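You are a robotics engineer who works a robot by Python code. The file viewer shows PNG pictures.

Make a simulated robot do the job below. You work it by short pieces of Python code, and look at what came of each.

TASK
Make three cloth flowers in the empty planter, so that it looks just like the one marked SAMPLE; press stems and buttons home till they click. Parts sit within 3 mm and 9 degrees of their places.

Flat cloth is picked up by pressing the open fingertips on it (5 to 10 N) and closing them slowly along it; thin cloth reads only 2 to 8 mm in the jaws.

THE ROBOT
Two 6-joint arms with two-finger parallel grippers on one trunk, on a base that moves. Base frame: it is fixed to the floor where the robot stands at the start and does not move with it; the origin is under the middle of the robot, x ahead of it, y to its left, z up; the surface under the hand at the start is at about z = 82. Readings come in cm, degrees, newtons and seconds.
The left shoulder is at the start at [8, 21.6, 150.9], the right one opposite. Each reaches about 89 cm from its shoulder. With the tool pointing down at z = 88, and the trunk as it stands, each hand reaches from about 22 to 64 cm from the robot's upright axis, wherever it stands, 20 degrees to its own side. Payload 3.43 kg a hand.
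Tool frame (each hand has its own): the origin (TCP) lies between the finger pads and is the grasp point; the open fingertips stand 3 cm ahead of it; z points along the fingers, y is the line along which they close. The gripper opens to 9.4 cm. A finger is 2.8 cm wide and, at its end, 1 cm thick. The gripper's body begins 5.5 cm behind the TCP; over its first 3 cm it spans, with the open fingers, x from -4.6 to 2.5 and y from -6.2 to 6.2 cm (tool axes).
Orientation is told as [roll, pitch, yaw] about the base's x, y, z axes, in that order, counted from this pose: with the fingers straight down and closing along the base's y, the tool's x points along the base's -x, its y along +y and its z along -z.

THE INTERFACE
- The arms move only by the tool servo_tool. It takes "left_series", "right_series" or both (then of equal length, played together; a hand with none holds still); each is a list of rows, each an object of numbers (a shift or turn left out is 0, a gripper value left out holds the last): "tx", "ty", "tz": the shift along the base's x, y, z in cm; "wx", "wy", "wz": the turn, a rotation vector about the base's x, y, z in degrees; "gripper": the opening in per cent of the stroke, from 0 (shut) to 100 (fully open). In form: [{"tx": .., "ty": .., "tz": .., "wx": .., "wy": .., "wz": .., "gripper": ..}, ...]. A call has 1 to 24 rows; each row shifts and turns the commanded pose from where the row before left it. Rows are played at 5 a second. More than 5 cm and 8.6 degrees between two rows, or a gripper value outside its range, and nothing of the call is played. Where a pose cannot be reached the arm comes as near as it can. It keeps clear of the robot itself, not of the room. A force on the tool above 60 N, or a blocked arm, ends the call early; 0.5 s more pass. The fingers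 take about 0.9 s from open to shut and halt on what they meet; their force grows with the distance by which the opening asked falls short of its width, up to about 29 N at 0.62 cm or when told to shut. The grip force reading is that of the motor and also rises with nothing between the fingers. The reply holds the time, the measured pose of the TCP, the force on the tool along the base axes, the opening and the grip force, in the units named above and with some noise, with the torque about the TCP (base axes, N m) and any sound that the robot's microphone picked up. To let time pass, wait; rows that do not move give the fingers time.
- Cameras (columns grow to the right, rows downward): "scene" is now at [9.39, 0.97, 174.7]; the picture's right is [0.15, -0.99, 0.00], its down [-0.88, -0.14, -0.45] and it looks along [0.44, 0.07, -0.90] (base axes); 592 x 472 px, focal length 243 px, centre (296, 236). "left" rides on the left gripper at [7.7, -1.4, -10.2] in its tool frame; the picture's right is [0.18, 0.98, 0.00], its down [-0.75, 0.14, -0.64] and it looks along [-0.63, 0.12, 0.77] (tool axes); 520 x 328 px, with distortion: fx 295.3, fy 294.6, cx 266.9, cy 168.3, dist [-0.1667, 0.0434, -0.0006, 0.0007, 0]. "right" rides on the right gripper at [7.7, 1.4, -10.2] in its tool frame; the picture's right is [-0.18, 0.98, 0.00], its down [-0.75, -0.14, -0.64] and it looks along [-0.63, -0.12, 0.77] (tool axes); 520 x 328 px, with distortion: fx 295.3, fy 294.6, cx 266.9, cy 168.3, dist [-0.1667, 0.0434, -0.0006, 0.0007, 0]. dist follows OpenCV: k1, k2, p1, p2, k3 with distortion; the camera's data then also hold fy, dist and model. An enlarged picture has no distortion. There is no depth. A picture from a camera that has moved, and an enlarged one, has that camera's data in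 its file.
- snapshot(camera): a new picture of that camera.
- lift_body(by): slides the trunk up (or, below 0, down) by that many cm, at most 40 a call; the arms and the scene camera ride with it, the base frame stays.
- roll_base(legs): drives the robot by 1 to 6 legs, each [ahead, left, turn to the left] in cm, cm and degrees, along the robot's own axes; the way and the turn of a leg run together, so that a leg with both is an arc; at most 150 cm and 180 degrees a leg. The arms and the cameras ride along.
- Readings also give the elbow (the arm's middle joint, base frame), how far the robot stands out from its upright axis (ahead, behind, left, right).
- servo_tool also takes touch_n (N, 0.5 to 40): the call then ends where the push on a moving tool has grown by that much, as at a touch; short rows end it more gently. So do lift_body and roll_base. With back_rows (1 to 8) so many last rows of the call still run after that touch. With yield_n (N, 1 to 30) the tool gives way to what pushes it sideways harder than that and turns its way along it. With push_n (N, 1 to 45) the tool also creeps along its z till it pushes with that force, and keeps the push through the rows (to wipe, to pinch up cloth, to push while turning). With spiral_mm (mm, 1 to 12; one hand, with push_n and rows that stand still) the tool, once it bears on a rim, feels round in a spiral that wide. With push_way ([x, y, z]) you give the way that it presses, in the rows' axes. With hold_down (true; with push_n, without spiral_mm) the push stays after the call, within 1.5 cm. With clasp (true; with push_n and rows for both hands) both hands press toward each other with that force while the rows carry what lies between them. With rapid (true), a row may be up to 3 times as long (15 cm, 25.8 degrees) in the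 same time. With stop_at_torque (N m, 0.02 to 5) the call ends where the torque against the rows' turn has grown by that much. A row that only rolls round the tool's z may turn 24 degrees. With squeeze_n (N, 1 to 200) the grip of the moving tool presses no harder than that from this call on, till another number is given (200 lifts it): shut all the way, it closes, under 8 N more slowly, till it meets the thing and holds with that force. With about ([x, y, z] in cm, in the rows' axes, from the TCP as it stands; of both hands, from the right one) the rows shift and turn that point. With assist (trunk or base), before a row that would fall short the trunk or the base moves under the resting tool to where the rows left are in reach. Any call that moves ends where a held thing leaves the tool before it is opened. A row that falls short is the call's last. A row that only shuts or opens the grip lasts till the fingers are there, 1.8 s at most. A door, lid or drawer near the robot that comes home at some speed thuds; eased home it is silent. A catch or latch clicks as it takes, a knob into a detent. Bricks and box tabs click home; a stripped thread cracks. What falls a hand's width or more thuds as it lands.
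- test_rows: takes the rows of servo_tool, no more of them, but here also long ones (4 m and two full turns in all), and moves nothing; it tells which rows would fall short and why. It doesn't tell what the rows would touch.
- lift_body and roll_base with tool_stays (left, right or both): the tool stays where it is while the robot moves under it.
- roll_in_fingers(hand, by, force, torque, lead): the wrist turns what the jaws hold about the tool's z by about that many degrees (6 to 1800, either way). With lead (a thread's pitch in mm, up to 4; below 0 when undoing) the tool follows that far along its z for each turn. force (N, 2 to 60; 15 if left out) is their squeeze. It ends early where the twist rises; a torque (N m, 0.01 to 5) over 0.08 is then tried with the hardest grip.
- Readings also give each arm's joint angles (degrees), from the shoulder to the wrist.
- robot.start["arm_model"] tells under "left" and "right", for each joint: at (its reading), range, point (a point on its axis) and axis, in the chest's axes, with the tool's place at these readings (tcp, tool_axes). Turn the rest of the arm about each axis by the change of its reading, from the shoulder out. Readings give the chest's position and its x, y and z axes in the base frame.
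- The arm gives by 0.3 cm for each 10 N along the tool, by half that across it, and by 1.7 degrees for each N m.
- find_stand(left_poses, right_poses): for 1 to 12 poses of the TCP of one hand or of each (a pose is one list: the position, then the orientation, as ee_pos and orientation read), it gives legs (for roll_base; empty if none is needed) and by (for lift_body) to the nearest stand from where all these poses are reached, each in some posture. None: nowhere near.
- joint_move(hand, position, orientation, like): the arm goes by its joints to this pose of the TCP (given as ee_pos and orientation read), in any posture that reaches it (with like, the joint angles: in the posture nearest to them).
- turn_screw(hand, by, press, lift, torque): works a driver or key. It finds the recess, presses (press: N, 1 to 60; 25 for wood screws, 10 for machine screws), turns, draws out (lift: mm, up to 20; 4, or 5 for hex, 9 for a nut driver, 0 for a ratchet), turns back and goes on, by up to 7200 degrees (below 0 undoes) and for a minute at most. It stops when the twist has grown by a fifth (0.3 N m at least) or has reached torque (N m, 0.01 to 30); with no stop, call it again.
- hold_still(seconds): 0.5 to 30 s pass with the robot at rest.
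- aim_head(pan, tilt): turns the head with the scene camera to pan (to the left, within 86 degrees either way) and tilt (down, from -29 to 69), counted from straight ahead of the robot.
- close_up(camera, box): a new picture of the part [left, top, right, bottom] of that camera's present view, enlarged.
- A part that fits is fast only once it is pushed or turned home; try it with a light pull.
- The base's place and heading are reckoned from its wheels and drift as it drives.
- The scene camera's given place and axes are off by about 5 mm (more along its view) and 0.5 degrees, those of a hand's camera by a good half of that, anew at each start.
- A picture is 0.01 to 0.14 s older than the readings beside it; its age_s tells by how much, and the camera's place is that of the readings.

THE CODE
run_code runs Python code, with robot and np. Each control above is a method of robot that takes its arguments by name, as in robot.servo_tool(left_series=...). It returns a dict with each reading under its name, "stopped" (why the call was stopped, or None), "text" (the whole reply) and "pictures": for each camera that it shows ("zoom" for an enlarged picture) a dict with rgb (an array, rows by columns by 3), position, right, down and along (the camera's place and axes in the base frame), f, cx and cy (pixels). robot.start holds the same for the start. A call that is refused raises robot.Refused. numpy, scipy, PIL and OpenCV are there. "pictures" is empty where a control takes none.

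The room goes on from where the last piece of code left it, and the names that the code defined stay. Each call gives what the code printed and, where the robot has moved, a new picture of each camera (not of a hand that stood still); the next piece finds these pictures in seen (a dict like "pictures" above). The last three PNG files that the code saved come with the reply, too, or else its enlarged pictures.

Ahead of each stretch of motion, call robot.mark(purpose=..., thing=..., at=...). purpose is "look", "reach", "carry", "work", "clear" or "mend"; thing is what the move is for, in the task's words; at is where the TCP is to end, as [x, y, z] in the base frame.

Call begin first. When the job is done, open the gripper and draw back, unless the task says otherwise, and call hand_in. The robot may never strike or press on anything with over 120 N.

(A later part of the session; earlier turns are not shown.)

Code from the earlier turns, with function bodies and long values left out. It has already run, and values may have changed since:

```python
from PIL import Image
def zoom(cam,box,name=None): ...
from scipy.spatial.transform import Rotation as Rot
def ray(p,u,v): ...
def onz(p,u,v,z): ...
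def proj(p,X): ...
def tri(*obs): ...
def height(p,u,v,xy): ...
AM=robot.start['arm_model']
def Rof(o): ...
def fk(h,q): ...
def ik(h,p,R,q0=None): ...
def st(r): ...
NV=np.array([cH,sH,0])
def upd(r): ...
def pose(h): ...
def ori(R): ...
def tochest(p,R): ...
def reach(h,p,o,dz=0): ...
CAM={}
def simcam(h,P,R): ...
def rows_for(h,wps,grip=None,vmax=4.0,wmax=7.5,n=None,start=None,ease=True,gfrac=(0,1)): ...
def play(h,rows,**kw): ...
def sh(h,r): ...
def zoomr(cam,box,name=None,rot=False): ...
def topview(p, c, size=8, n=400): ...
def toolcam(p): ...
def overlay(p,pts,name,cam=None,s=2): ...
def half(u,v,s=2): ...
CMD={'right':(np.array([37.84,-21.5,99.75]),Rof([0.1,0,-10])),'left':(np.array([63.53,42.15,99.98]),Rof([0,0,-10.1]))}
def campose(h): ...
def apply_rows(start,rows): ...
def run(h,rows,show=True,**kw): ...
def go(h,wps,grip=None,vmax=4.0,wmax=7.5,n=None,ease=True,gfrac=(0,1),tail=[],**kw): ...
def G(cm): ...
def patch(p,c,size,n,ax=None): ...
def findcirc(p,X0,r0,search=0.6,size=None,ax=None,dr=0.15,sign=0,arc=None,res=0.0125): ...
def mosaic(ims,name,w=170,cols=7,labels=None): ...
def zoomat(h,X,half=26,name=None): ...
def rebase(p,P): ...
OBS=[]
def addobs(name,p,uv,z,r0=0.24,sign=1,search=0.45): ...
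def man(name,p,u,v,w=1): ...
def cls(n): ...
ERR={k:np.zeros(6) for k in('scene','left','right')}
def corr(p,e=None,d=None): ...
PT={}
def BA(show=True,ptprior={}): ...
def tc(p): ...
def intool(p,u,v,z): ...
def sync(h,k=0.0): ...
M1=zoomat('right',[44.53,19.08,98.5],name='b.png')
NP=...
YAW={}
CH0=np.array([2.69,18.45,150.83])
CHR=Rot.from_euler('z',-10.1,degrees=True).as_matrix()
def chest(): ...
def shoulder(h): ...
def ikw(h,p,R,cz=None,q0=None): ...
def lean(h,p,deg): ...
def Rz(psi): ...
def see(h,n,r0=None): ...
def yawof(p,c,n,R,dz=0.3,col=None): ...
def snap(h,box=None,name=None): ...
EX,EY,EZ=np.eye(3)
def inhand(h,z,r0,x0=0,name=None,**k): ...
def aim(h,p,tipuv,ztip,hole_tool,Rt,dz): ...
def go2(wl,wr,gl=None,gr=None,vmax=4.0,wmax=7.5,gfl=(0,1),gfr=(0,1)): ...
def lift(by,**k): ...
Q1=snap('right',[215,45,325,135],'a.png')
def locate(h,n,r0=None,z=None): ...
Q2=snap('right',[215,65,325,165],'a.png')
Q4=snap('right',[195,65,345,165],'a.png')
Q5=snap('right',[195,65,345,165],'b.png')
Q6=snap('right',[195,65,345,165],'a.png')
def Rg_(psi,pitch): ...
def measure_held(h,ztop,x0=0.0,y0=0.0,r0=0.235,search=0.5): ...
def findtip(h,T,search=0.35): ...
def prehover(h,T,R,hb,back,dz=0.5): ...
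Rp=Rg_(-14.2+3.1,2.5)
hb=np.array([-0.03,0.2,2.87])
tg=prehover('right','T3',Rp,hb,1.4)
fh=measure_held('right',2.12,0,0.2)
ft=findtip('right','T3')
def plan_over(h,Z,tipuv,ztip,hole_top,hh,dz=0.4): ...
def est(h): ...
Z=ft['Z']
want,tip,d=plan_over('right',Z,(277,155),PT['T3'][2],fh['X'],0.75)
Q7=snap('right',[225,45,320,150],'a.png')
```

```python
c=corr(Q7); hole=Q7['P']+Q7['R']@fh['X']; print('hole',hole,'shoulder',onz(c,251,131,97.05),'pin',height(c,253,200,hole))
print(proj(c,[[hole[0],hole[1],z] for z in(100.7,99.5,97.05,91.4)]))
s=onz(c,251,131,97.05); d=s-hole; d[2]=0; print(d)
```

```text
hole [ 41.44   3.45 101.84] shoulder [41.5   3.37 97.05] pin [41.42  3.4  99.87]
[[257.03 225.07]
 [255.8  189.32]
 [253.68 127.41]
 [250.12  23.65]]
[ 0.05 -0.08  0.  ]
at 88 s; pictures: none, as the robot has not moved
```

```python
p0=CMD['right'][0]+[0.04,-0.06,0]
r=go('right',[(p0-[0,0,0.3],None),(p0-[0,0,1.6],None)],vmax=0.3,ease=False,touch_n=3)
if not r['stopped']:
    r=go('right',[(p0-[0,0,4.6],None)],vmax=0.5,ease=False,touch_n=3)
Q8=snap('right',[225,65,320,170],'a.png')
```

```text
t 89.4 right [41.31, 3.15, 103.28] [-0.2, -2.4, -11.2] F [-0.5, -0.4, -0.5] open 3.43 g 7.2 chest [2.61, 18.46, 150.76] STOP:stopped in row 4 (right hand): the force on the tool changed by as much as was asked; the commanded pose now lies on the row's line, as far along as the tool got []
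   cmd [ 41.31   3.24 103.39] [ -0.25  -2.57 -11.13] cam [ 41.31   3.24 103.39] [ -0.25  -2.57 -11.13]
    ["stopped in row 4 (right hand): the force on the tool changed by as much as was asked; the commanded pose now lies on the row's line, as far along as the tool got"]
at 89 s; pictures: scene, right, a.png
```

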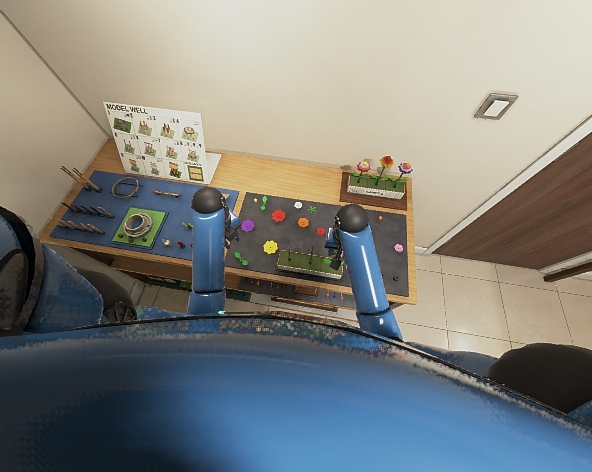

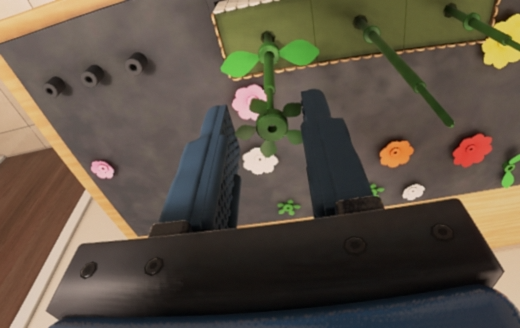

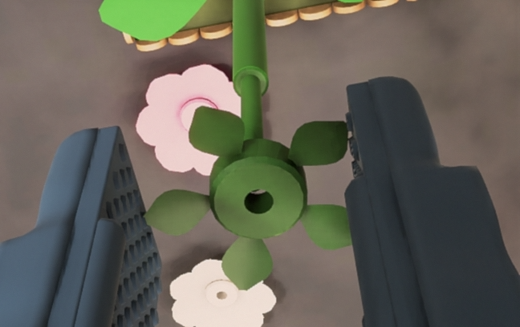

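```python
f2=measure_held('right',2.12,0,0.2); print(f2['X'],fh['X'])
Q9=snap('right',[245,80,300,140],'a.png')
c=corr(Q8); hole=Q8['P']+Q8['R']@f2['X']; print('hole',hole,'shoulder',onz(c,251,80,97.05),'pin',height(c,252,138,hole))
print(r['right_moment'])
```

```text
[0.   0.21 2.12] [0.01 0.21 2.12]
hole [ 41.44   3.39 101.24] shoulder [41.46  3.31 97.05] pin [41.41  3.32 99.28]
[-0.04, 0.06, 0.02]
at 89 s; pictures: a.png
```

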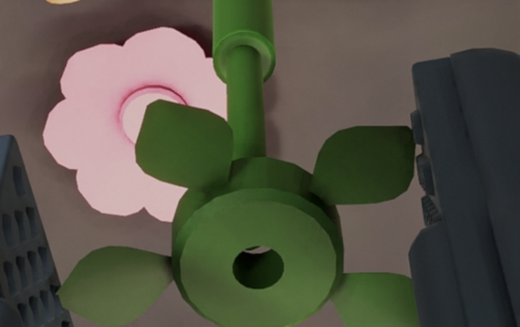

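```python
p0=CMD['right'][0]+[0.0,-0.11,0]
r=go('right',[(p0-[0,0,0.05],None),(p0-[0,0,1.2],None)],vmax=0.2,ease=False,touch_n=5)
Q8=snap('right',[235,80,310,160],'a.png')
```

```text
t 91.1 right [41.5, 3.16, 102.32] [-0.3, -2.4, -11.2] F [-1.4, 0.4, -0.7] open 3.43 g 8.5 chest [2.57, 18.47, 150.76]  []
   cmd [ 41.31   3.13 102.19] [ -0.25  -2.57 -11.13] cam [ 41.49   3.2  102.27] [ -0.16  -2.49 -11.18]
at 91 s; pictures: scene, right, a.png
```

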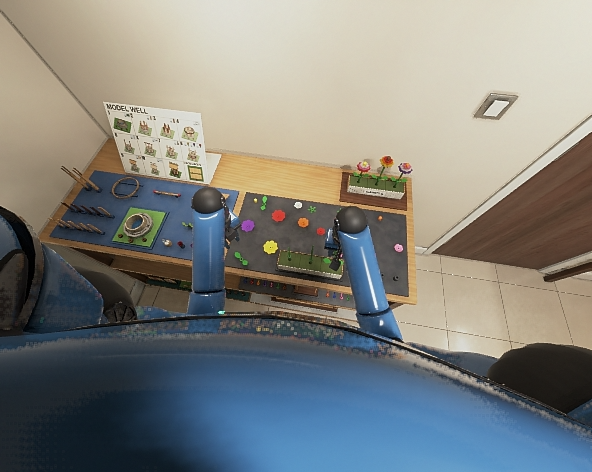

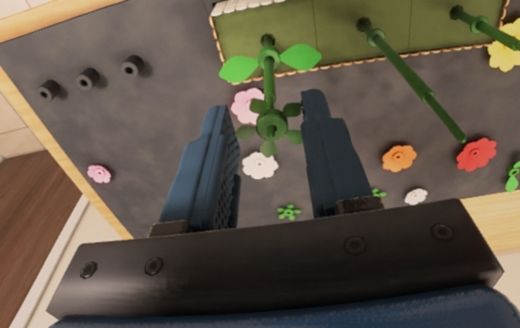

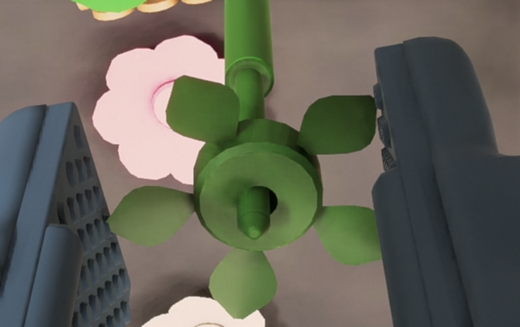

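```python
p0=CMD['right'][0]+[-0.03,-0.03,0]
r=go('right',[(np.r_[p0[:2],99.55],None)],vmax=0.4,ease=False,touch_n=3)
zseat=est('right')[2]; print('seat',zseat)
if zseat<100.3:
    robot.mark(purpose='clear',thing='calyx',at=[41.4,3.2,104.2])
    r=run('right',[G(4.6),{}],show=False)
    r=go('right',[(np.r_[CMD['right'][0][:2],104.3],None)],vmax=2.0)
Q10=snap('right',[215,45,320,150],'a.png')
```

```text
t 93.2 right [41.45, 3.21, 99.99] [-0.2, -2.4, -11.2] F [-0.7, 0.2, 0.1] open 3.43 g 8.1 chest [2.67, 18.48, 150.67] STOP:stopped in row 7 (right hand): the force on the tool changed by as much as was asked; the commanded pose now lies on the row's line, as far along as the tool got []
   cmd [ 41.41   3.05 100.09] [ -0.3   -2.49 -11.16] cam [ 41.41   3.05 100.09] [ -0.3   -2.49 -11.16]
    ["stopped in row 7 (right hand): the force on the tool changed by as much as was asked; the commanded pose now lies on the row's line, as far along as the tool got"]
seat 100.05759740794277
t 94.9 right [41.45, 3.23, 104.32] [0.0, -2.6, -11.1] F [0.3, 0.3, -1.0] open 4.62 g 0.0 chest [2.64, 18.48, 150.67]  []
   cmd [ 41.41   3.05 104.3 ] [ -0.3   -2.49 -11.16] cam [ 41.42   3.15 104.21] [ -0.09  -2.59 -11.15]
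at 95 s; pictures: scene, right, a.png
```

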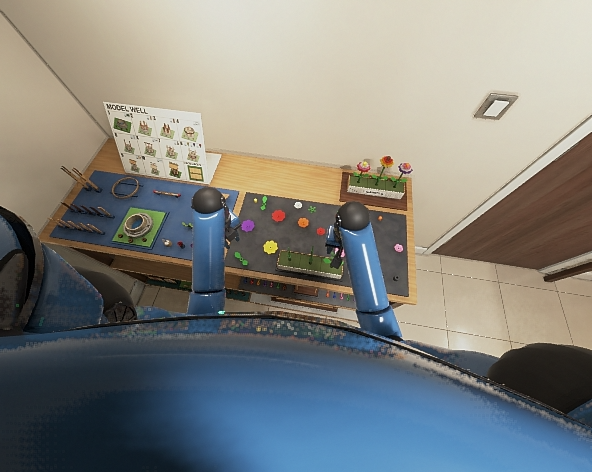

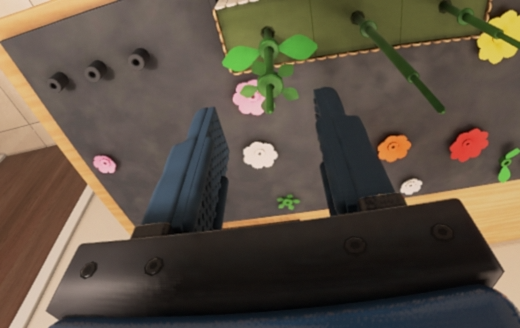

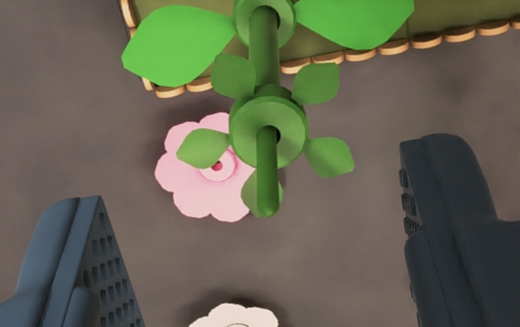

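```python
man('T3',ft['Z'],277,155,.7); man('T3',Q10,267,212,.5)
k=len(OBS)
for n in('redS','orangeM','redL','pinkM'): see('left',n)
mosaic([o['vis'] for o in OBS[k:]],'b.png')
OBS[:]=[o for o in OBS]
sync('right',0.4); sync('left',0.4); Y=PT['leaf3']
robot.mark(purpose='reach',thing='leaves',at=[Y[0],Y[1],86.6])
r=go2([([Y[0],Y[1],90.5],Rz(-136))],[([43,2.5,104.8],Rg_(-11,4)),([47,-8,108],Rg_(-12,10)),([50,-21,110],Rg_(-15,15))])
f,Z=see('left','leaf3'); see('left','yellowL')
D_=BA(False); print(ERR,{n:PT[n] for n in('T2','T3','leaf3')})
X,Z,f=locate('left','leaf3'); U1=snap('left',[195,15,335,165],'a.png'); a,v=yawof(U1,X,2,3.6); print(X,a,Z['P'],CMD['left'][0]); Image.fromarray(v).save('c.png')
```

```text
t 97.2 left [46.31, 38.15, 90.53] [-0.3, 0.0, -135.9] F [0.1, -0.3, 0.3] open 2.98 g 0.0 chest [2.66, 18.44, 150.67]  []
   cmd [46.28 38.04 90.5 ] [   0.    0. -136.] cam [46.37 38.12 90.42] [  -0.32   -0.   -135.94]
t 97.2 right [50.02, -20.94, 109.76] [0.3, -15.0, -14.9] F [0.3, -0.4, -0.5] open 4.62 g 0.0 chest [2.66, 18.44, 150.67]  []
   cmd [ 50. -21. 110.] [ -0. -15. -15.] cam [ 49.89 -20.94 109.74] [  0.14 -15.07 -14.97]
{'scene': array([ 0.22,  0.32,  0.49, -0.35,  0.06, -0.18]), 'left': array([ 0.1 , -0.1 ,  0.24, -0.19, -0.27,  0.15]), 'right': array([-0.04,  0.02,  0.24,  0.21, -0.12,  0.23])} {'T2': array([ 43.14,  11.11, 102.92]), 'T3': array([ 41.59,   3.31, 100.68]), 'leaf3': array([46.28, 38.04, 84.12])}
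[46.26 38.05 84.12] -35.690700352714735 [46.32 38.1  90.48] [46.28 38.04 90.5 ]
at 97 s; pictures: scene, right, left, b.png, a.png, c.png
```

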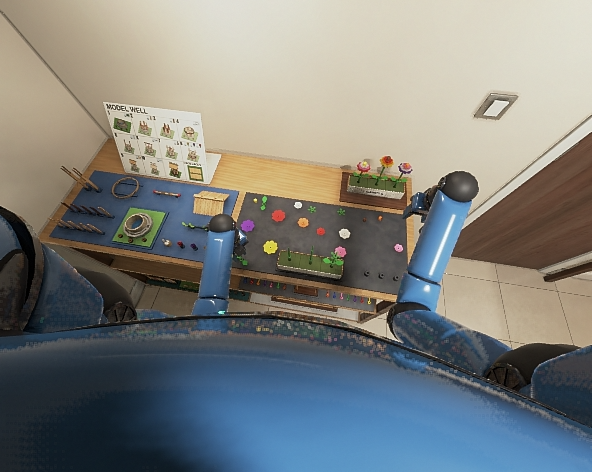

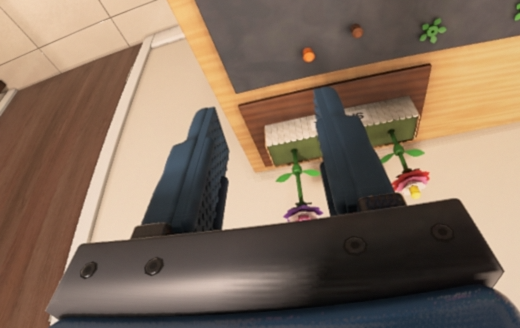

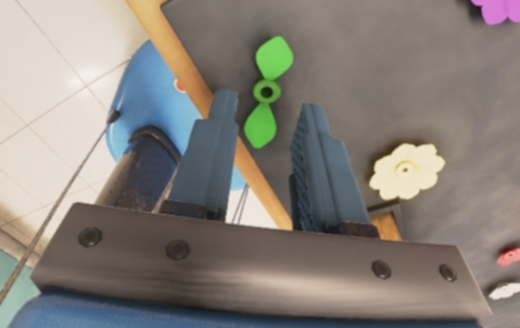

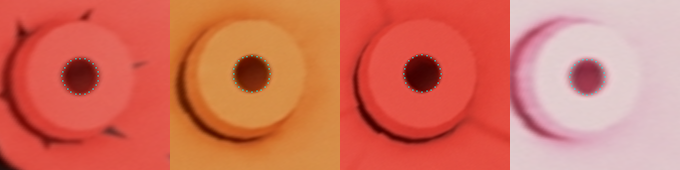

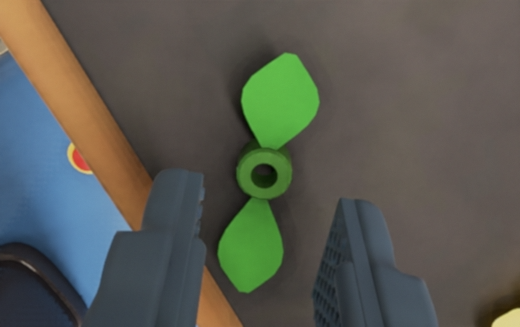

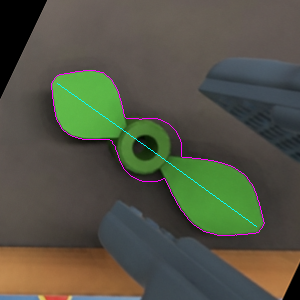

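```python
tgt=X+(CMD['left'][0]-Z['P']); sync('left')
r=go('left',[([tgt[0],tgt[1],86.5],Rz(a-100.1))],grip=2.5,vmax=1.5,tail=[G(0),{}])
zt=est('left')[2]-PT['leaf3'][2]; print('hub top in tool z',zt)
assert 1.3<r['left_opening']<1.7
OBS[:]=[o for o in OBS]; PT['T1']=np.array([PT['h1'][0]+0.04,PT['h1'][1],98.35])
robot.mark(purpose='carry',thing='leaves',at=[48.8,18.2,102.3])
p0=CMD['left'][0]
r=go('left',[(p0+[0,-0.3,4],None),([48.3,28,99.5],Rz(-112)),([48.8,18.2,102.3],Rz(-101.1))])
fh=measure_held('left',zt,0,0,r0=0.41,search=0.2); ZT=zoomat('left',PT['T1'],name='b.png'); print(fh['X'],fh['r']); mosaic([fh['vis']],'a.png',w=300)
```

```text
t 99.2 left [46.14, 38.11, 86.61] [0.0, -0.1, -135.8] F [-0.3, 0.0, -0.6] open 1.44 g 28.6 chest [2.65, 18.47, 150.67]  []
   cmd [46.22 37.99 86.5 ] [   0.      0.   -135.79] cam [46.38 38.11 86.48] [   0.06   -0.   -135.95]
hub top in tool z 2.4094480696256113
t 101.8 left [48.79, 18.12, 102.5] [0.5, -0.2, -101.3] F [0.0, 0.2, -0.6] open 1.44 g 29.0 chest [2.64, 18.49, 150.67]  []
   cmd [ 48.8  18.2 102.3] [   0.     0.  -101.1] cam [ 48.81  18.19 102.5 ] [   0.46    0.01 -101.29]
[-0.11 -0.04  2.41] 0.37514267061078954
at 102 s; pictures: scene, left, b.png, a.png
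```

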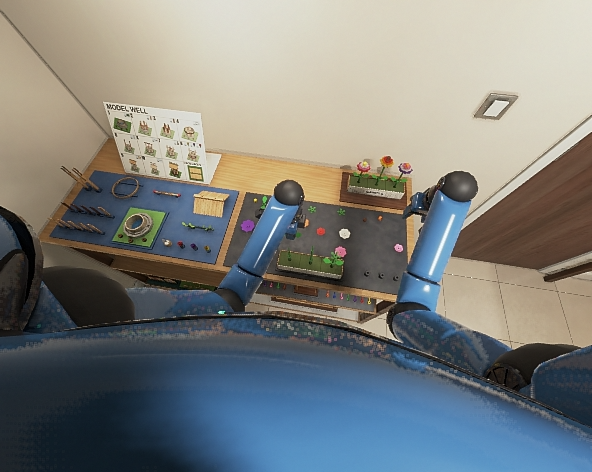

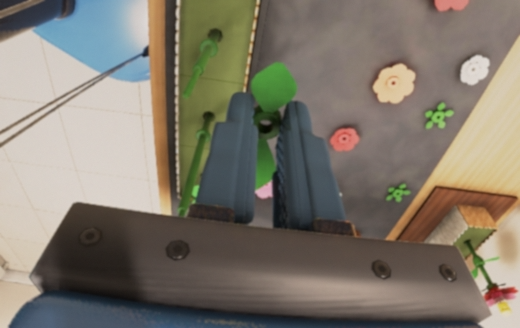

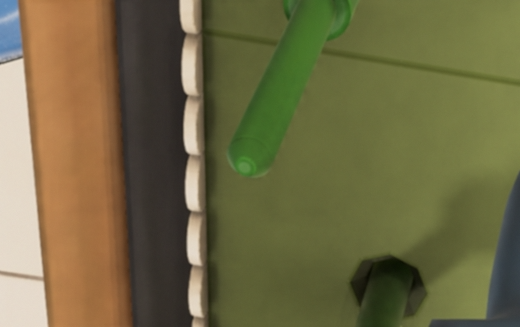

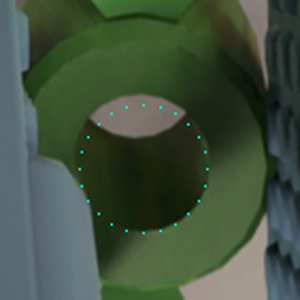

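```python
man('T1',ZT,245,165,.7); man('T1',M1,254,170,.7)
for n in('redS','orangeM','cal1','whiteS','cal2'): see('left',n)
D_=BA(False); print(ERR['left'],{n:PT[n] for n in('T1','T2','T3','h1')})
ht=np.array([-0.08,-0.04,zt])
want,tip,d=plan_over('left',ZT,(245,165),PT['T1'][2],ht,1.1,dz=0.5); print(want,tip,d)
robot.mark(purpose='carry',thing='leaves',at=[want[0],want[1],93.9])
sync('left'); p1=CMD['left'][0]+d
r=go('left',[(p1,Rz(-101.1))],vmax=2.0)
e=want-est('left'); e[2]=0; print('err',e)
r=go('left',[(p1+0.7*e-[0,0,0.3],None),(p1+0.7*e-[0,0,2.5],None)],vmax=0.5,ease=False,touch_n=3)
U2=snap('left',[225,95,310,165],'a.png')
```

```text
[ 0.09 -0.09  0.25 -0.22 -0.26  0.14] {'T1': array([44.62, 19.03, 98.45]), 'T2': array([ 43.13,  11.11, 102.91]), 'T3': array([ 41.58,   3.32, 100.67]), 'h1': array([44.67, 19.03, 87.14])}
[ 44.65  19.18 102.46] [44.62 19.11 98.45] [-4.15  1.01  0.03]
t 102.8 left [44.53, 19.13, 102.4] [0.0, -0.3, -101.3] F [-0.9, 0.6, -0.3] open 1.44 g 28.9 chest [2.64, 18.47, 150.67]  []
   cmd [ 44.65  19.21 102.33] [   0.     0.  -101.1] cam [ 44.84  19.21 102.46] [  -0.04   -0.09 -101.2 ]
err [-0.02 -0.    0.  ]
t 104.4 left [44.6, 19.22, 99.9] [0.0, -0.3, -101.3] F [-0.9, -0.9, 0.2] open 1.44 g 28.9 chest [2.66, 18.49, 150.67]  []
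   cmd [44.64 19.21 99.83] [   0.     0.  -101.1] cam [44.8  19.3  99.89] [  -0.02   -0.14 -101.27]
at 104 s; pictures: scene, left, a.png
```

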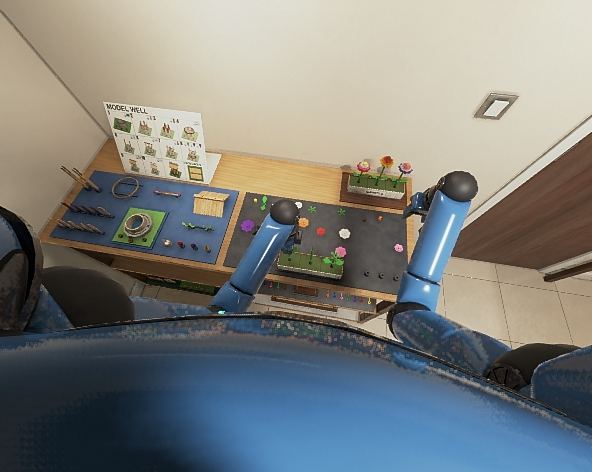

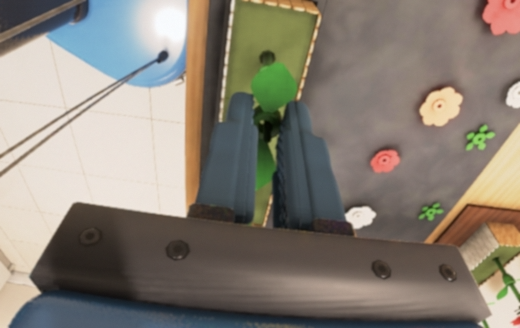

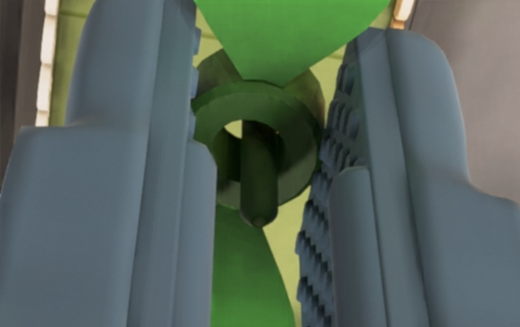

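```python
T=tc(U2); a_=onz(T,259,221,U2['P'][2]-PT['T1'][2]); d=a_-ht; d[2]=0; print(a_,d); d=0.7*U2['R']@d; d[2]=0
p0=CMD['left'][0]+d
r=go('left',[(p0-[0,0,0.7],None),(np.r_[p0[:2],93.3],None)],vmax=0.6,ease=False,touch_n=4)
z=est('left')[2]; print(z)
if z<94.4:
    robot.mark(purpose='clear',thing='leaves',at=[p0[0],p0[1],102.3])
    r=run('left',[G(2.5),{}],show=False)
    r=go('left',[(np.r_[CMD['left'][0][:2],102.3],None)],vmax=2.5)
U3=snap('left',[195,10,345,150],'a.png')
a,v=yawof(U3,np.r_[PT['T1'][:2],91.5],2,3.6); print(a); Image.fromarray(v).save('b.png')
```

```text
[-0.27  0.1   1.42] [-0.19  0.14  0.  ]
t 107.7 left [44.69, 19.05, 93.9] [-0.1, -0.3, -101.3] F [-1.5, -2.8, -0.6] open 1.43 g 28.7 chest [2.71, 18.33, 150.69] STOP:stopped in row 11 (left hand): the force on the tool changed by as much as was asked; the commanded pose now lies on the row's line, as far along as the tool got []
   cmd [44.69 19.14 94.09] [  -0.18   -0.28 -101.27] cam [44.69 19.14 94.09] [  -0.18   -0.28 -101.27]
    ["stopped in row 11 (left hand): the force on the tool changed by as much as was asked; the commanded pose now lies on the row's line, as far along as the tool got"]
94.02837001030302
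t 110.0 left [44.65, 19.18, 102.03] [-0.1, 0.0, -100.9] F [0.0, -0.1, 0.1] open 2.53 g 0.0 chest [2.64, 18.4, 150.73]  []
   cmd [ 44.69  19.14 102.3 ] [  -0.18   -0.28 -101.27] cam [ 44.64  19.19 102.08] [  -0.12    0.11 -100.92]
-0.6444594907124302
at 110 s; pictures: scene, left, a.png, b.png
```

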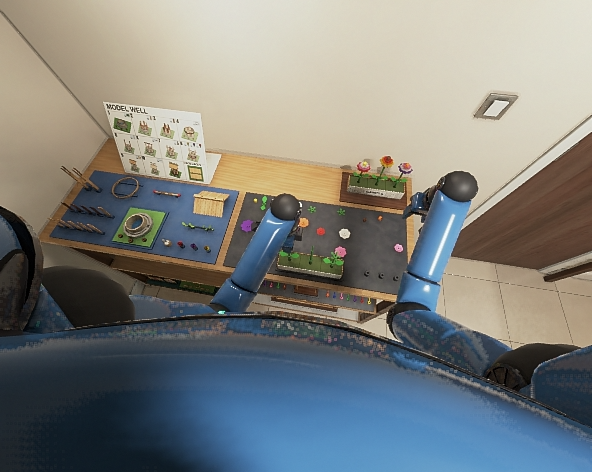

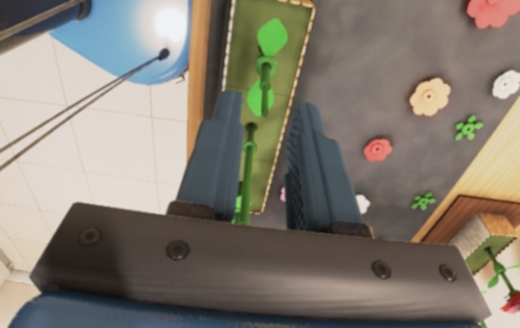

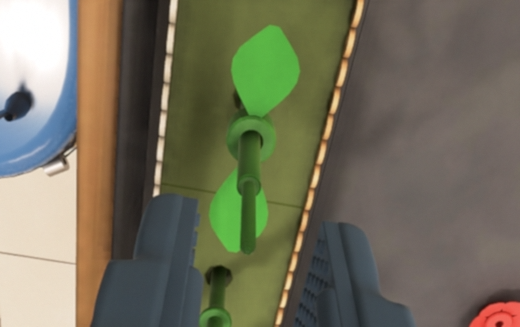

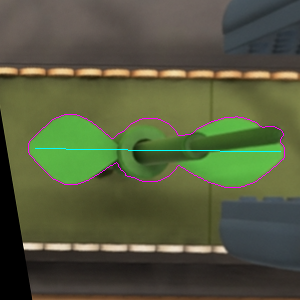

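```python
man('T1',U3,248,248,.5)
sync('left',0.5); Y=PT['leaf1']; psi=YAW['leaf1']-100.1+180
print(ikw('left',[Y[0],Y[1],86.4],Rz(psi),cz=139.8),ikw('left',[Y[0],Y[1],101.5],Rz(psi)))
robot.mark(purpose='reach',thing='leaves',at=[Y[0],Y[1],86.5])
r=go('left',[([49,20.5,102.4],Rz(-88)),([Y[0],Y[1],101.5],Rz(psi))],wmax=8)
r=lift(-11)
X,Z,f=locate('left','leaf1'); U4=snap('left',[195,15,375,165],'a.png'); a,v=yawof(U4,X,2,3.6); print(X,a,Z['P'],CMD['left'][0]); mosaic([f['vis'],v],'b.png',w=300)
```

```text
(array([  2.06,  43.57,   0.  ,  36.29,   0.01, -79.88,   1.76]), np.float64(3.198936931582964e-14)) (array([  2.06,  40.9 ,   0.  ,  48.92,   0.01, -89.84,   1.76]), np.float64(2.8022925386136357e-14))
t 113.7 left [71.96, 30.19, 101.18] [0.0, 0.0, -6.6] F [0.4, 0.0, 0.0] open 2.53 g 0.1 chest [2.68, 18.42, 150.73]  []
   cmd [ 72.    30.13 101.5 ] [ 0.    0.   -6.28] cam [ 72.17  30.16 101.27] [-0.08  0.13 -6.61]
lift -11.0 [-72.9, 11.1] [71.85, 30.15, 90.47] [49.96, -20.76, 98.98] None
[71.92 30.06 84.12] -86.44174024369129 [71.94 30.09 90.48] [72.   30.13 90.5 ]
at 116 s; pictures: scene, right, left, a.png, b.png
```

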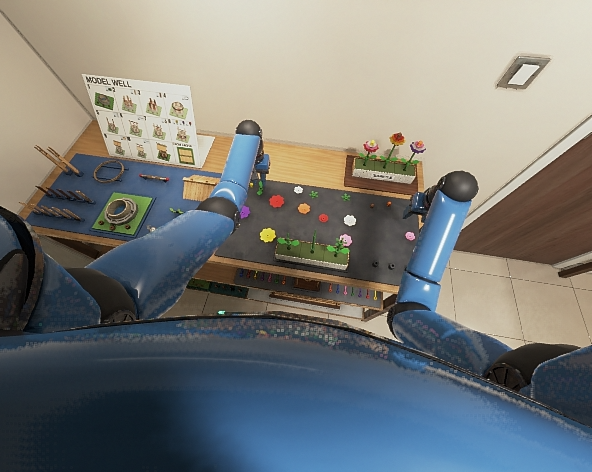

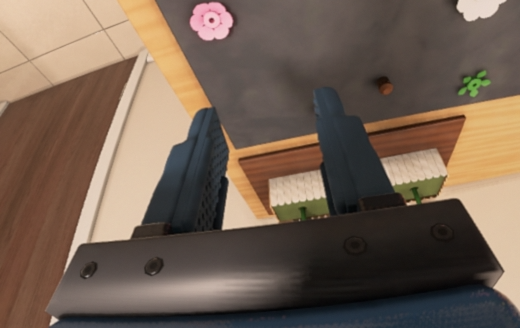

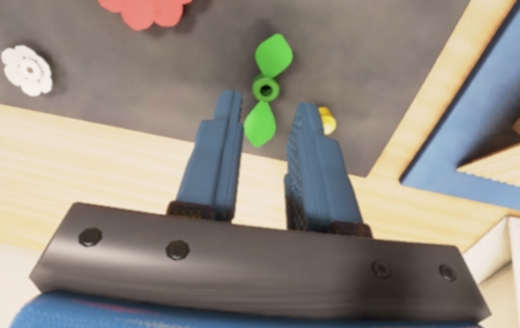

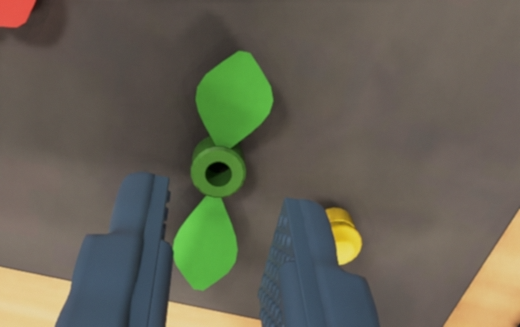

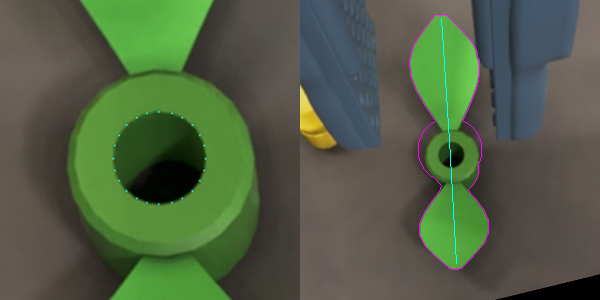

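```python
see('left','leaf1'); see('left','whiteS')
tgt=X+(CMD['left'][0]-Z['P']); sync('left')
r=go('left',[([tgt[0],tgt[1],86.5],Rz(a-100.1+180))],grip=2.4,vmax=1.5,tail=[G(0),{}])
zt=est('left')[2]-PT['leaf1'][2]; print('hub top in tool z',zt)
assert 1.3<r['left_opening']<1.7
robot.mark(purpose='carry',thing='leaves',at=[47.2,10.5,106.8])
r=lift(11.1); sync('left',0.5)
Rt=lean('left',PT['T2'],4.5)@Rz(-101.1); hb=np.array([-0.08,-0.04,zt+1.1]); tg=PT['T2']+4.3*NV+[0,0,0.5]-Rt@hb
print(tg,ikw('left',tg,Rt),ikw('left',tg-4.3*NV,Rt))
r=go('left',[([58,18,104],Rz(-60)),(tg,Rt)],wmax=8)
fh=measure_held('left',zt,0,0,r0=0.41,search=0.2); ZT=zoomat('left',PT['T2'],name='b.png'); print(fh['X'],fh['r']); mosaic([fh['vis']],'a.png',w=300)
```

```text
t 117.6 left [71.92, 30.11, 86.38] [0.1, 0.0, -6.1] F [-0.4, 0.0, -0.1] open 1.43 g 28.9 chest [2.67, 18.43, 139.82]  []
   cmd [71.99 30.1  86.5 ] [ 0.    0.   -6.54] cam [72.17 30.06 86.4 ] [ 0.03  0.03 -6.18]
hub top in tool z 2.310257894646824
lift 11.1 [-84.0, 0.0] [71.97, 30.09, 97.52] [49.9, -20.81, 109.96] None
[ 47.22  10.61 106.81] (array([ -29.83,   12.35,    0.  ,  104.41,    0.3 , -112.28,  -61.05]), np.float64(2.1243996091051458e-14)) (array([ -33.08,    6.94,    0.  ,  111.59,    0.03, -114.04,  -57.91]), np.float64(1.3169521734675205e-14))
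t 123.2 left [47.03, 10.73, 107.12] [3.9, -2.5, -101.1] F [0.3, -0.4, 0.4] open 1.43 g 29.1 chest [2.64, 18.42, 150.79]  []
   cmd [ 47.22  10.61 106.81] [   3.81   -2.4  -101.18] cam [ 47.21  10.63 106.92] [   3.82   -2.39 -101.14]
[ 0.02 -0.07  2.31] 0.39305608191639146
at 123 s; pictures: scene, right, left, b.png, a.png
```

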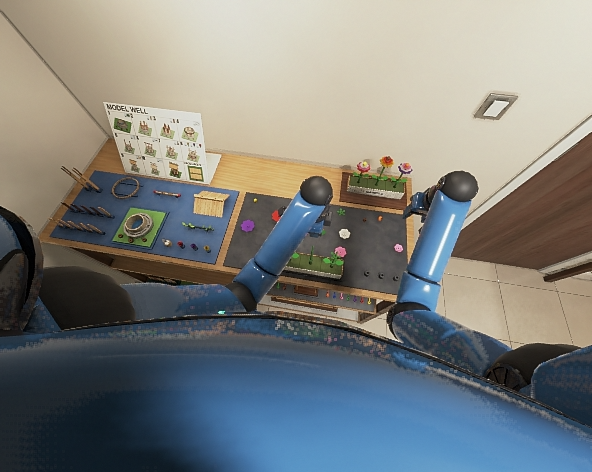

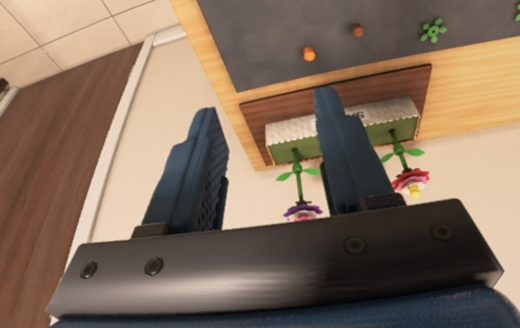

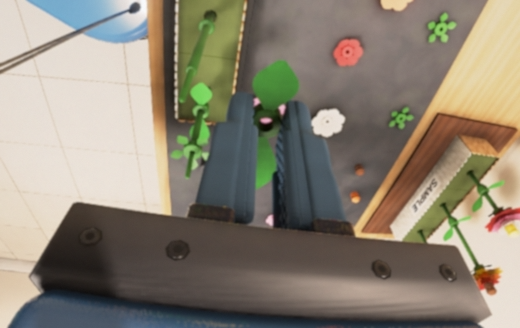

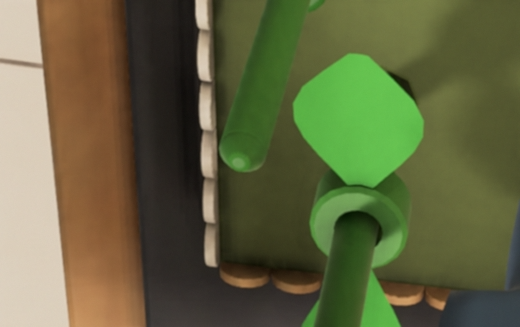

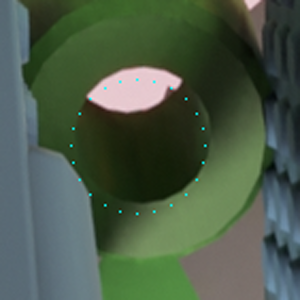

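```python
man('T2',ZT,240,162,.7)
ZT3=zoomat('left',PT['T3'],name='c.png')
D_=BA(False); print(ERR['left'],{n:PT[n] for n in('T1','T2','T3')})
ht=np.array([0.09,-0.04,zt]); hb=ht+[0,0,1.1]
tip=onz(corr(ZT),240,162,PT['T2'][2]); off=CMD['left'][0]-ZT['P']; print(tip,off)
robot.mark(purpose='carry',thing='leaves',at=[tip[0],tip[1],97.9])
sync('left'); want=tip+[0,0,0.45]-Rt@hb
r=go('left',[(want+0.5*off,Rt)],vmax=2.0)
e=want-est('left'); e[2]=0; print('err',e); off2=0.5*off+0.7*e
Rv=Rz(-101.1); Rm=lean('left',PT['T2'],3.2)@Rv
r=go('left',[(tip+[0,0,-0.5]-Rm@hb+off2,Rm),(tip+[0,0,-2.3]-Rv@hb+off2,Rv)],vmax=0.5,ease=False,touch_n=3)
U5=snap('left',[225,95,310,165],'a.png')
```

```text
[ 0.08 -0.09  0.36 -0.23 -0.21  0.16] {'T1': array([44.6 , 19.01, 98.42]), 'T2': array([ 43.1 ,  11.11, 102.89]), 'T3': array([ 41.57,   3.32, 100.62])}
[ 42.99  11.17 102.89] [ 0.07 -0.05 -0.14]
t 124.2 left [42.84, 11.26, 106.9] [3.5, -2.6, -101.5] F [-0.9, 0.2, 0.4] open 1.43 g 28.4 chest [2.69, 18.43, 150.79]  []
   cmd [ 42.85  11.23 106.67] [   3.81   -2.4  -101.18] cam [ 43.13  11.22 106.94] [   3.57   -2.53 -101.51]
err [-0.12  0.02  0.  ]
t 125.7 left [42.92, 11.04, 103.89] [-0.1, 0.1, -101.4] F [0.8, 0.0, 0.0] open 1.43 g 28.9 chest [2.65, 18.34, 150.81]  []
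   cmd [ 42.97  11.06 103.93] [   0.     0.  -101.1] cam [ 42.95  11.13 103.91] [  -0.11    0.27 -101.42]
at 126 s; pictures: scene, left, c.png, a.png
```

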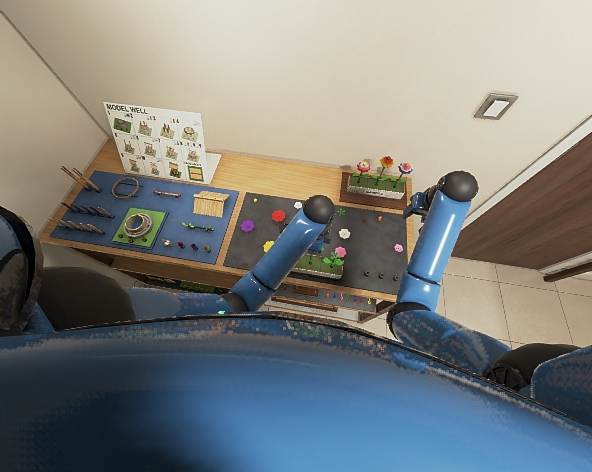

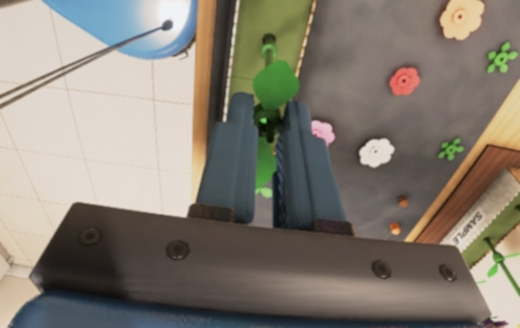

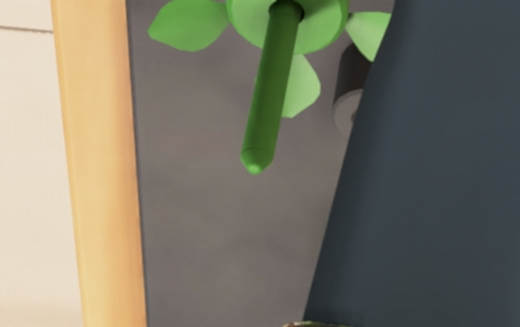

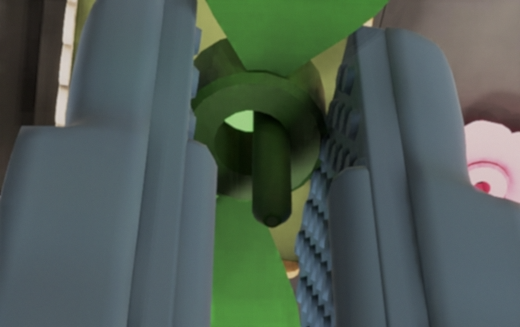

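```python
man('T3',ZT3,255,168,.6)
T=tc(U5); a_=onz(T,272,219,U5['P'][2]-PT['T2'][2]); d=a_-ht; d[2]=0; print(a_,d); d=0.85*U5['R']@d; d[2]=0
p0=CMD['left'][0]+d
r=go('left',[(p0-[0,0,0.6],None),(np.r_[p0[:2],97.8],None)],vmax=0.6,ease=False,touch_n=4)
z=est('left')[2]; print(z)
if z<98.3:
    robot.mark(purpose='clear',thing='leaves',at=[p0[0],p0[1],106.8])
    r=run('left',[G(2.4),{}],show=False)
    r=go('left',[(np.r_[CMD['left'][0][:2],103.8],None)],vmax=2.5)
U6=snap('left',[195,0,345,140],'a.png')
a,v=yawof(U6,np.r_[PT['T2'][:2],91.5],2,3.6); print(a); Image.fromarray(v).save('b.png')
```

```text
[0.04 0.17 1.02] [-0.05  0.21  0.  ]
t 128.1 left [43.12, 10.99, 99.97] [-0.1, 0.1, -101.4] F [-0.4, 0.3, 0.7] open 1.43 g 28.5 chest [2.62, 18.33, 150.81] STOP:stopped in row 9 (left hand): the force on the tool changed by as much as was asked; the commanded pose now lies on the row's line, as far along as the tool got []
   cmd [43.17 11.08 99.97] [  -0.1     0.27 -101.36] cam [43.17 11.08 99.97] [  -0.1     0.27 -101.36]
    ["stopped in row 9 (left hand): the force on the tool changed by as much as was asked; the commanded pose now lies on the row's line, as far along as the tool got"]
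99.97087065782951
-0.7467765504847295
at 128 s; pictures: scene, left, a.png, b.png
```

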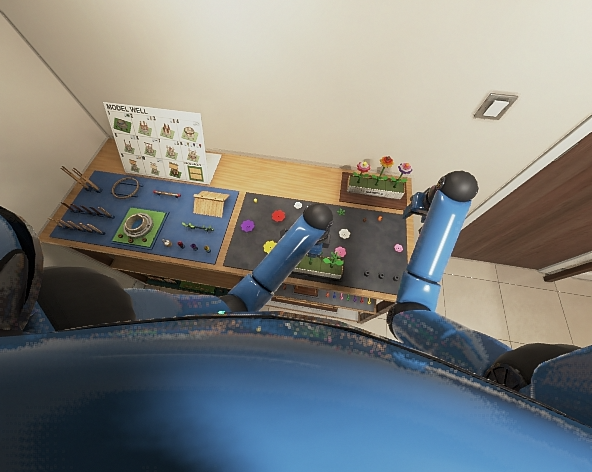

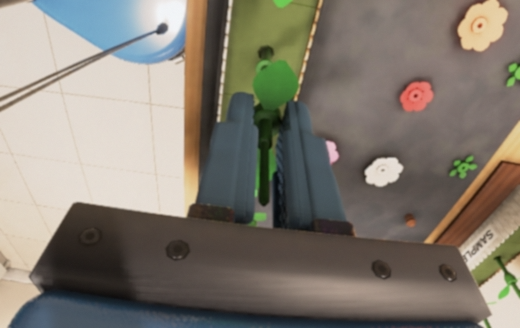

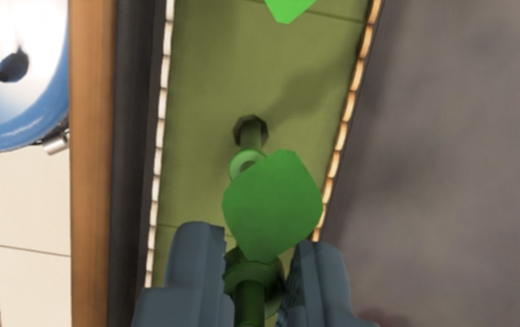

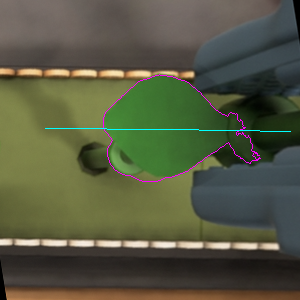

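```python
U7=snap('left',[220,95,315,225],'a.png')
S8=snap('scene',[280,200,360,280],'b.png')
print(r['left_moment'],r['left_joint angles'])
```

```text
[0.02, -0.02, -0.03] [-33.3, 7.1, 0.0, 99.0, -0.1, -106.3, -58.0]
at 128 s; pictures: a.png, b.png
```

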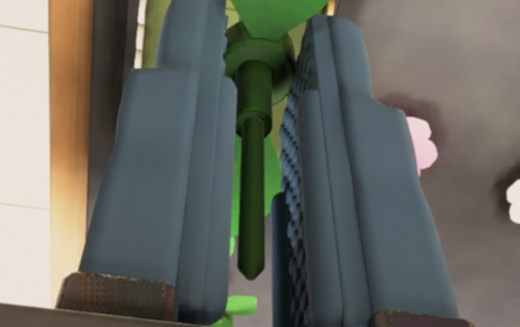

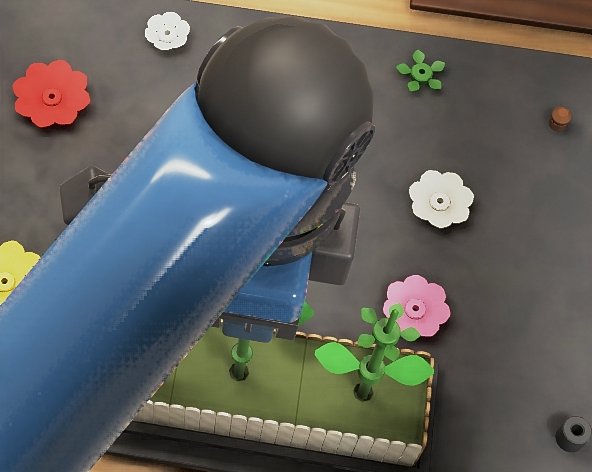

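```python
p0=CMD['left'][0]
r=go('left',[(np.r_[p0[:2],97.85],None)],vmax=0.35,ease=False,touch_n=5)
z=est('left')[2]; print(z)
if z<98.3:
    robot.mark(purpose='clear',thing='leaves',at=[p0[0],p0[1],106.8])
    r=run('left',[G(2.4),{}],show=False)
    r=go('left',[(np.r_[CMD['left'][0][:2],103.8],None)],vmax=2.5)
U6=snap('left',[195,0,345,140],'a.png')
a,v=yawof(U6,np.r_[PT['T2'][:2],91.5],2,3.6); print(a); Image.fromarray(v).save('b.png')
```

```text
t 130.0 left [43.08, 10.96, 97.93] [-0.1, 0.1, -101.4] F [-0.4, 0.4, -0.2] open 1.43 g 28.8 chest [2.61, 18.36, 150.81]  []
   cmd [43.17 11.08 97.85] [  -0.1     0.27 -101.36] cam [43.15 11.05 97.94] [  -0.09    0.23 -101.32]
97.90579243095299
t 132.2 left [43.0, 11.03, 104.0] [-0.1, 0.1, -101.4] F [-0.3, 0.5, 0.8] open 2.41 g 0.2 chest [2.62, 18.35, 150.81]  []
   cmd [ 43.17  11.08 103.8 ] [  -0.1     0.27 -101.36] cam [ 43.07  10.99 103.98] [  -0.06    0.15 -101.32]
-0.2886801993010418
at 132 s; pictures: scene, left, a.png, b.png
```

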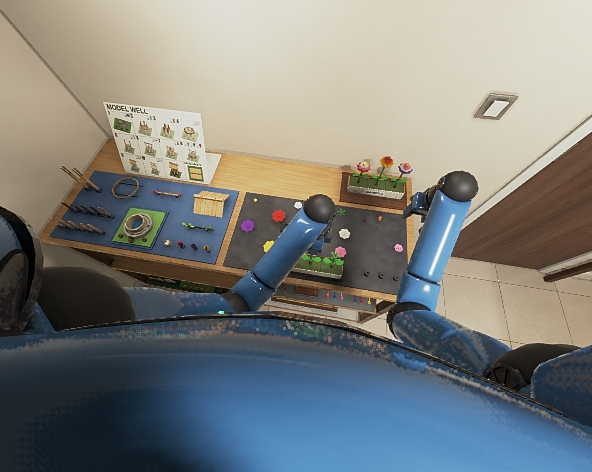

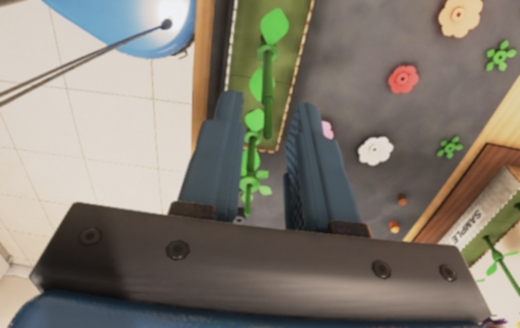

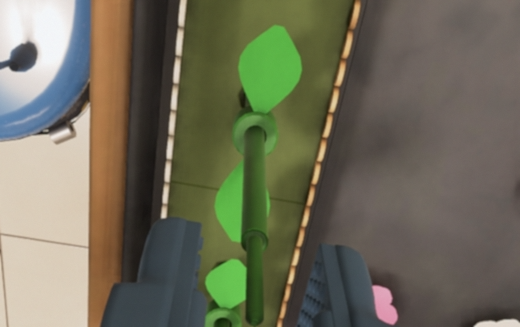

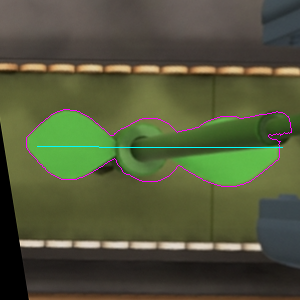

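```python
man('T2',U6,255,320,.5)
REF={5:-1.0,8:-9.5,7:17.0,6:-1.0}
RIM={5:0.05,8:0.4,7:0.35,6:0.2}; HH={5:0.75,8:0.78,7:0.78,6:0.78}
def joints_pts(h,q,cz):
    m=AM[h]; out=[]
    for j,pt in((1,m['point'][1]),(3,m['point'][3]),(4,m['point'][4]),(5,m['point'][5])):
        p=np.array(pt,float)
        for i in range(j-1,-1,-1):
            ax=np.array(m['axis'][i],float)
            if np.linalg.norm(ax)<.5: continue
            c=np.array(m['point'][i]); p=c+Rot.from_rotvec(ax/np.linalg.norm(ax)*np.radians(q[i]-m['at'][i])).apply(p-c)
        out.append(np.r_[CH0[:2],cz]+CHR@p)
    return np.array(out)
def armclear(h,p,R,cz):
    q,e=ikw(h,p,R,cz=cz); J=joints_pts(h,q,cz); best=99
    for T in('T1','T2','T3'):
        top=PT[T]+[0,0,1.3]
        for a,b,rad in((J[0],J[1],5.5),(J[1],J[2],5),(J[2],J[3],4.5)):
            t=np.clip((top-a)@(b-a)/((b-a)@(b-a)),0,1); best=min(best,np.linalg.norm(a+t*(b-a)-top)-rad)
    return q.round(0),round(e,3),round(best,1)
def graspplan(n,psi0):
    k,R=NP[n]; step=180/k if k%2 else 360/k
    base=YAW[n]-100.1-90+(0 if k%2 else 180/k)
    turn=(REF[k]-YAW[n]+180/k)%(360/k)-180/k
    psi=base+step*np.round((psi0-turn-base)/step)
    return psi,psi+turn
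def trunkfor(h,p,R):
    for dz in range(0,30):
        q,e=ikw(h,p,R,cz=150.83-dz)
        if e<1e-3 and q[3]>30: return dz
PLAN={'cal1':('left','T1',-15,0),'redL':('left','T1',-15,0),'purple':('left','T3',-15,2),'pinkM':('right','T1',0,0),'whiteM':('right','T3',-5,3),'pinkS':('right','T3',-5,3),'cal2':('right','T2',10,5),'whiteS':('left','T1',-15,0),'yellowL':('left','T2',-30,5),'orangeM':('left','T2',-30,5),'redS':('right','T2',10,5)}
for n,(h,T,p0,pit) in PLAN.items():
    a,b=graspplan(n,p0); X=PT[n]+[0,0,2.4]; dz=trunkfor(h,X,Rg_(a,pit))
    Rb=Rg_(b,pit); print(n,h,round(a,1),round(b,1),'trunk',dz,armclear(h,X,Rg_(a,pit),150.83-dz),'place j6',ikw(h,PT[T]+[0,0,.5]-3.3*Rb[:,2],Rb,cz=150.83)[0][5].round(1))
```

```text
cal1 left -33.3 -11.1 trunk 18 (array([-18.,  52.,   0.,  33.,   0., -85.,  -5.]), np.float64(0.0), np.float64(5.4)) place j6 -111.1
redL left 6.8 2.9 trunk 3 (array([ -6.,  38.,   0.,  31.,   0., -69.,  23.]), np.float64(0.0), np.float64(12.3)) place j6 -111.1
purple left 17.5 2.9 trunk 0 (array([  8.,  21.,   0.,  54.,  -1., -73.,  20.]), np.float64(0.0), np.float64(16.3)) place j6 -110.2
pinkM right -17.6 6.9 trunk 0 (array([-14.,  12.,   0.,  67.,  -0., -79.,  22.]), np.float64(0.0), np.float64(3.3)) place j6 -107.3
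whiteM right 4.6 6.9 trunk 0 (array([-10.,  27.,   0.,  44.,   0., -68.,  -4.]), np.float64(0.0), np.float64(7.1)) place j6 -112.3
pinkS right 7.9 18.9 trunk 0 (array([ 16.,  22.,   0.,  52.,   2., -72., -35.]), np.float64(0.0), np.float64(19.7)) place j6 -112.4
cal2 right 58.1 24.9 trunk 13 (array([ -9.,  47.,   0.,  33.,   4., -77., -60.]), np.float64(0.0), np.float64(7.2)) place j6 -113.4
whiteS left -16.1 -41.1 trunk 16 (array([-12.,  51.,   0.,  31.,   0., -82.,   6.]), np.float64(0.0), np.float64(7.7)) place j6 -111.1
yellowL left -35.3 -42.1 trunk 0 (array([ -7.,   4.,   0.,  78.,   2., -77., -19.]), np.float64(0.0), np.float64(7.6)) place j6 -113.4
orangeM left -4.4 -18.8 trunk 2 (array([-18.,  36.,   0.,  32.,  -2., -64.,  25.]), np.float64(0.0), np.float64(8.1)) place j6 -113.8
redS right 2.6 18.9 trunk 0 (array([-22.,  32.,   0.,  35.,  -1., -63.,   9.]), np.float64(0.0), np.float64(5.5)) place j6 -113.4
at 132 s; pictures: none, as the robot has not moved
```

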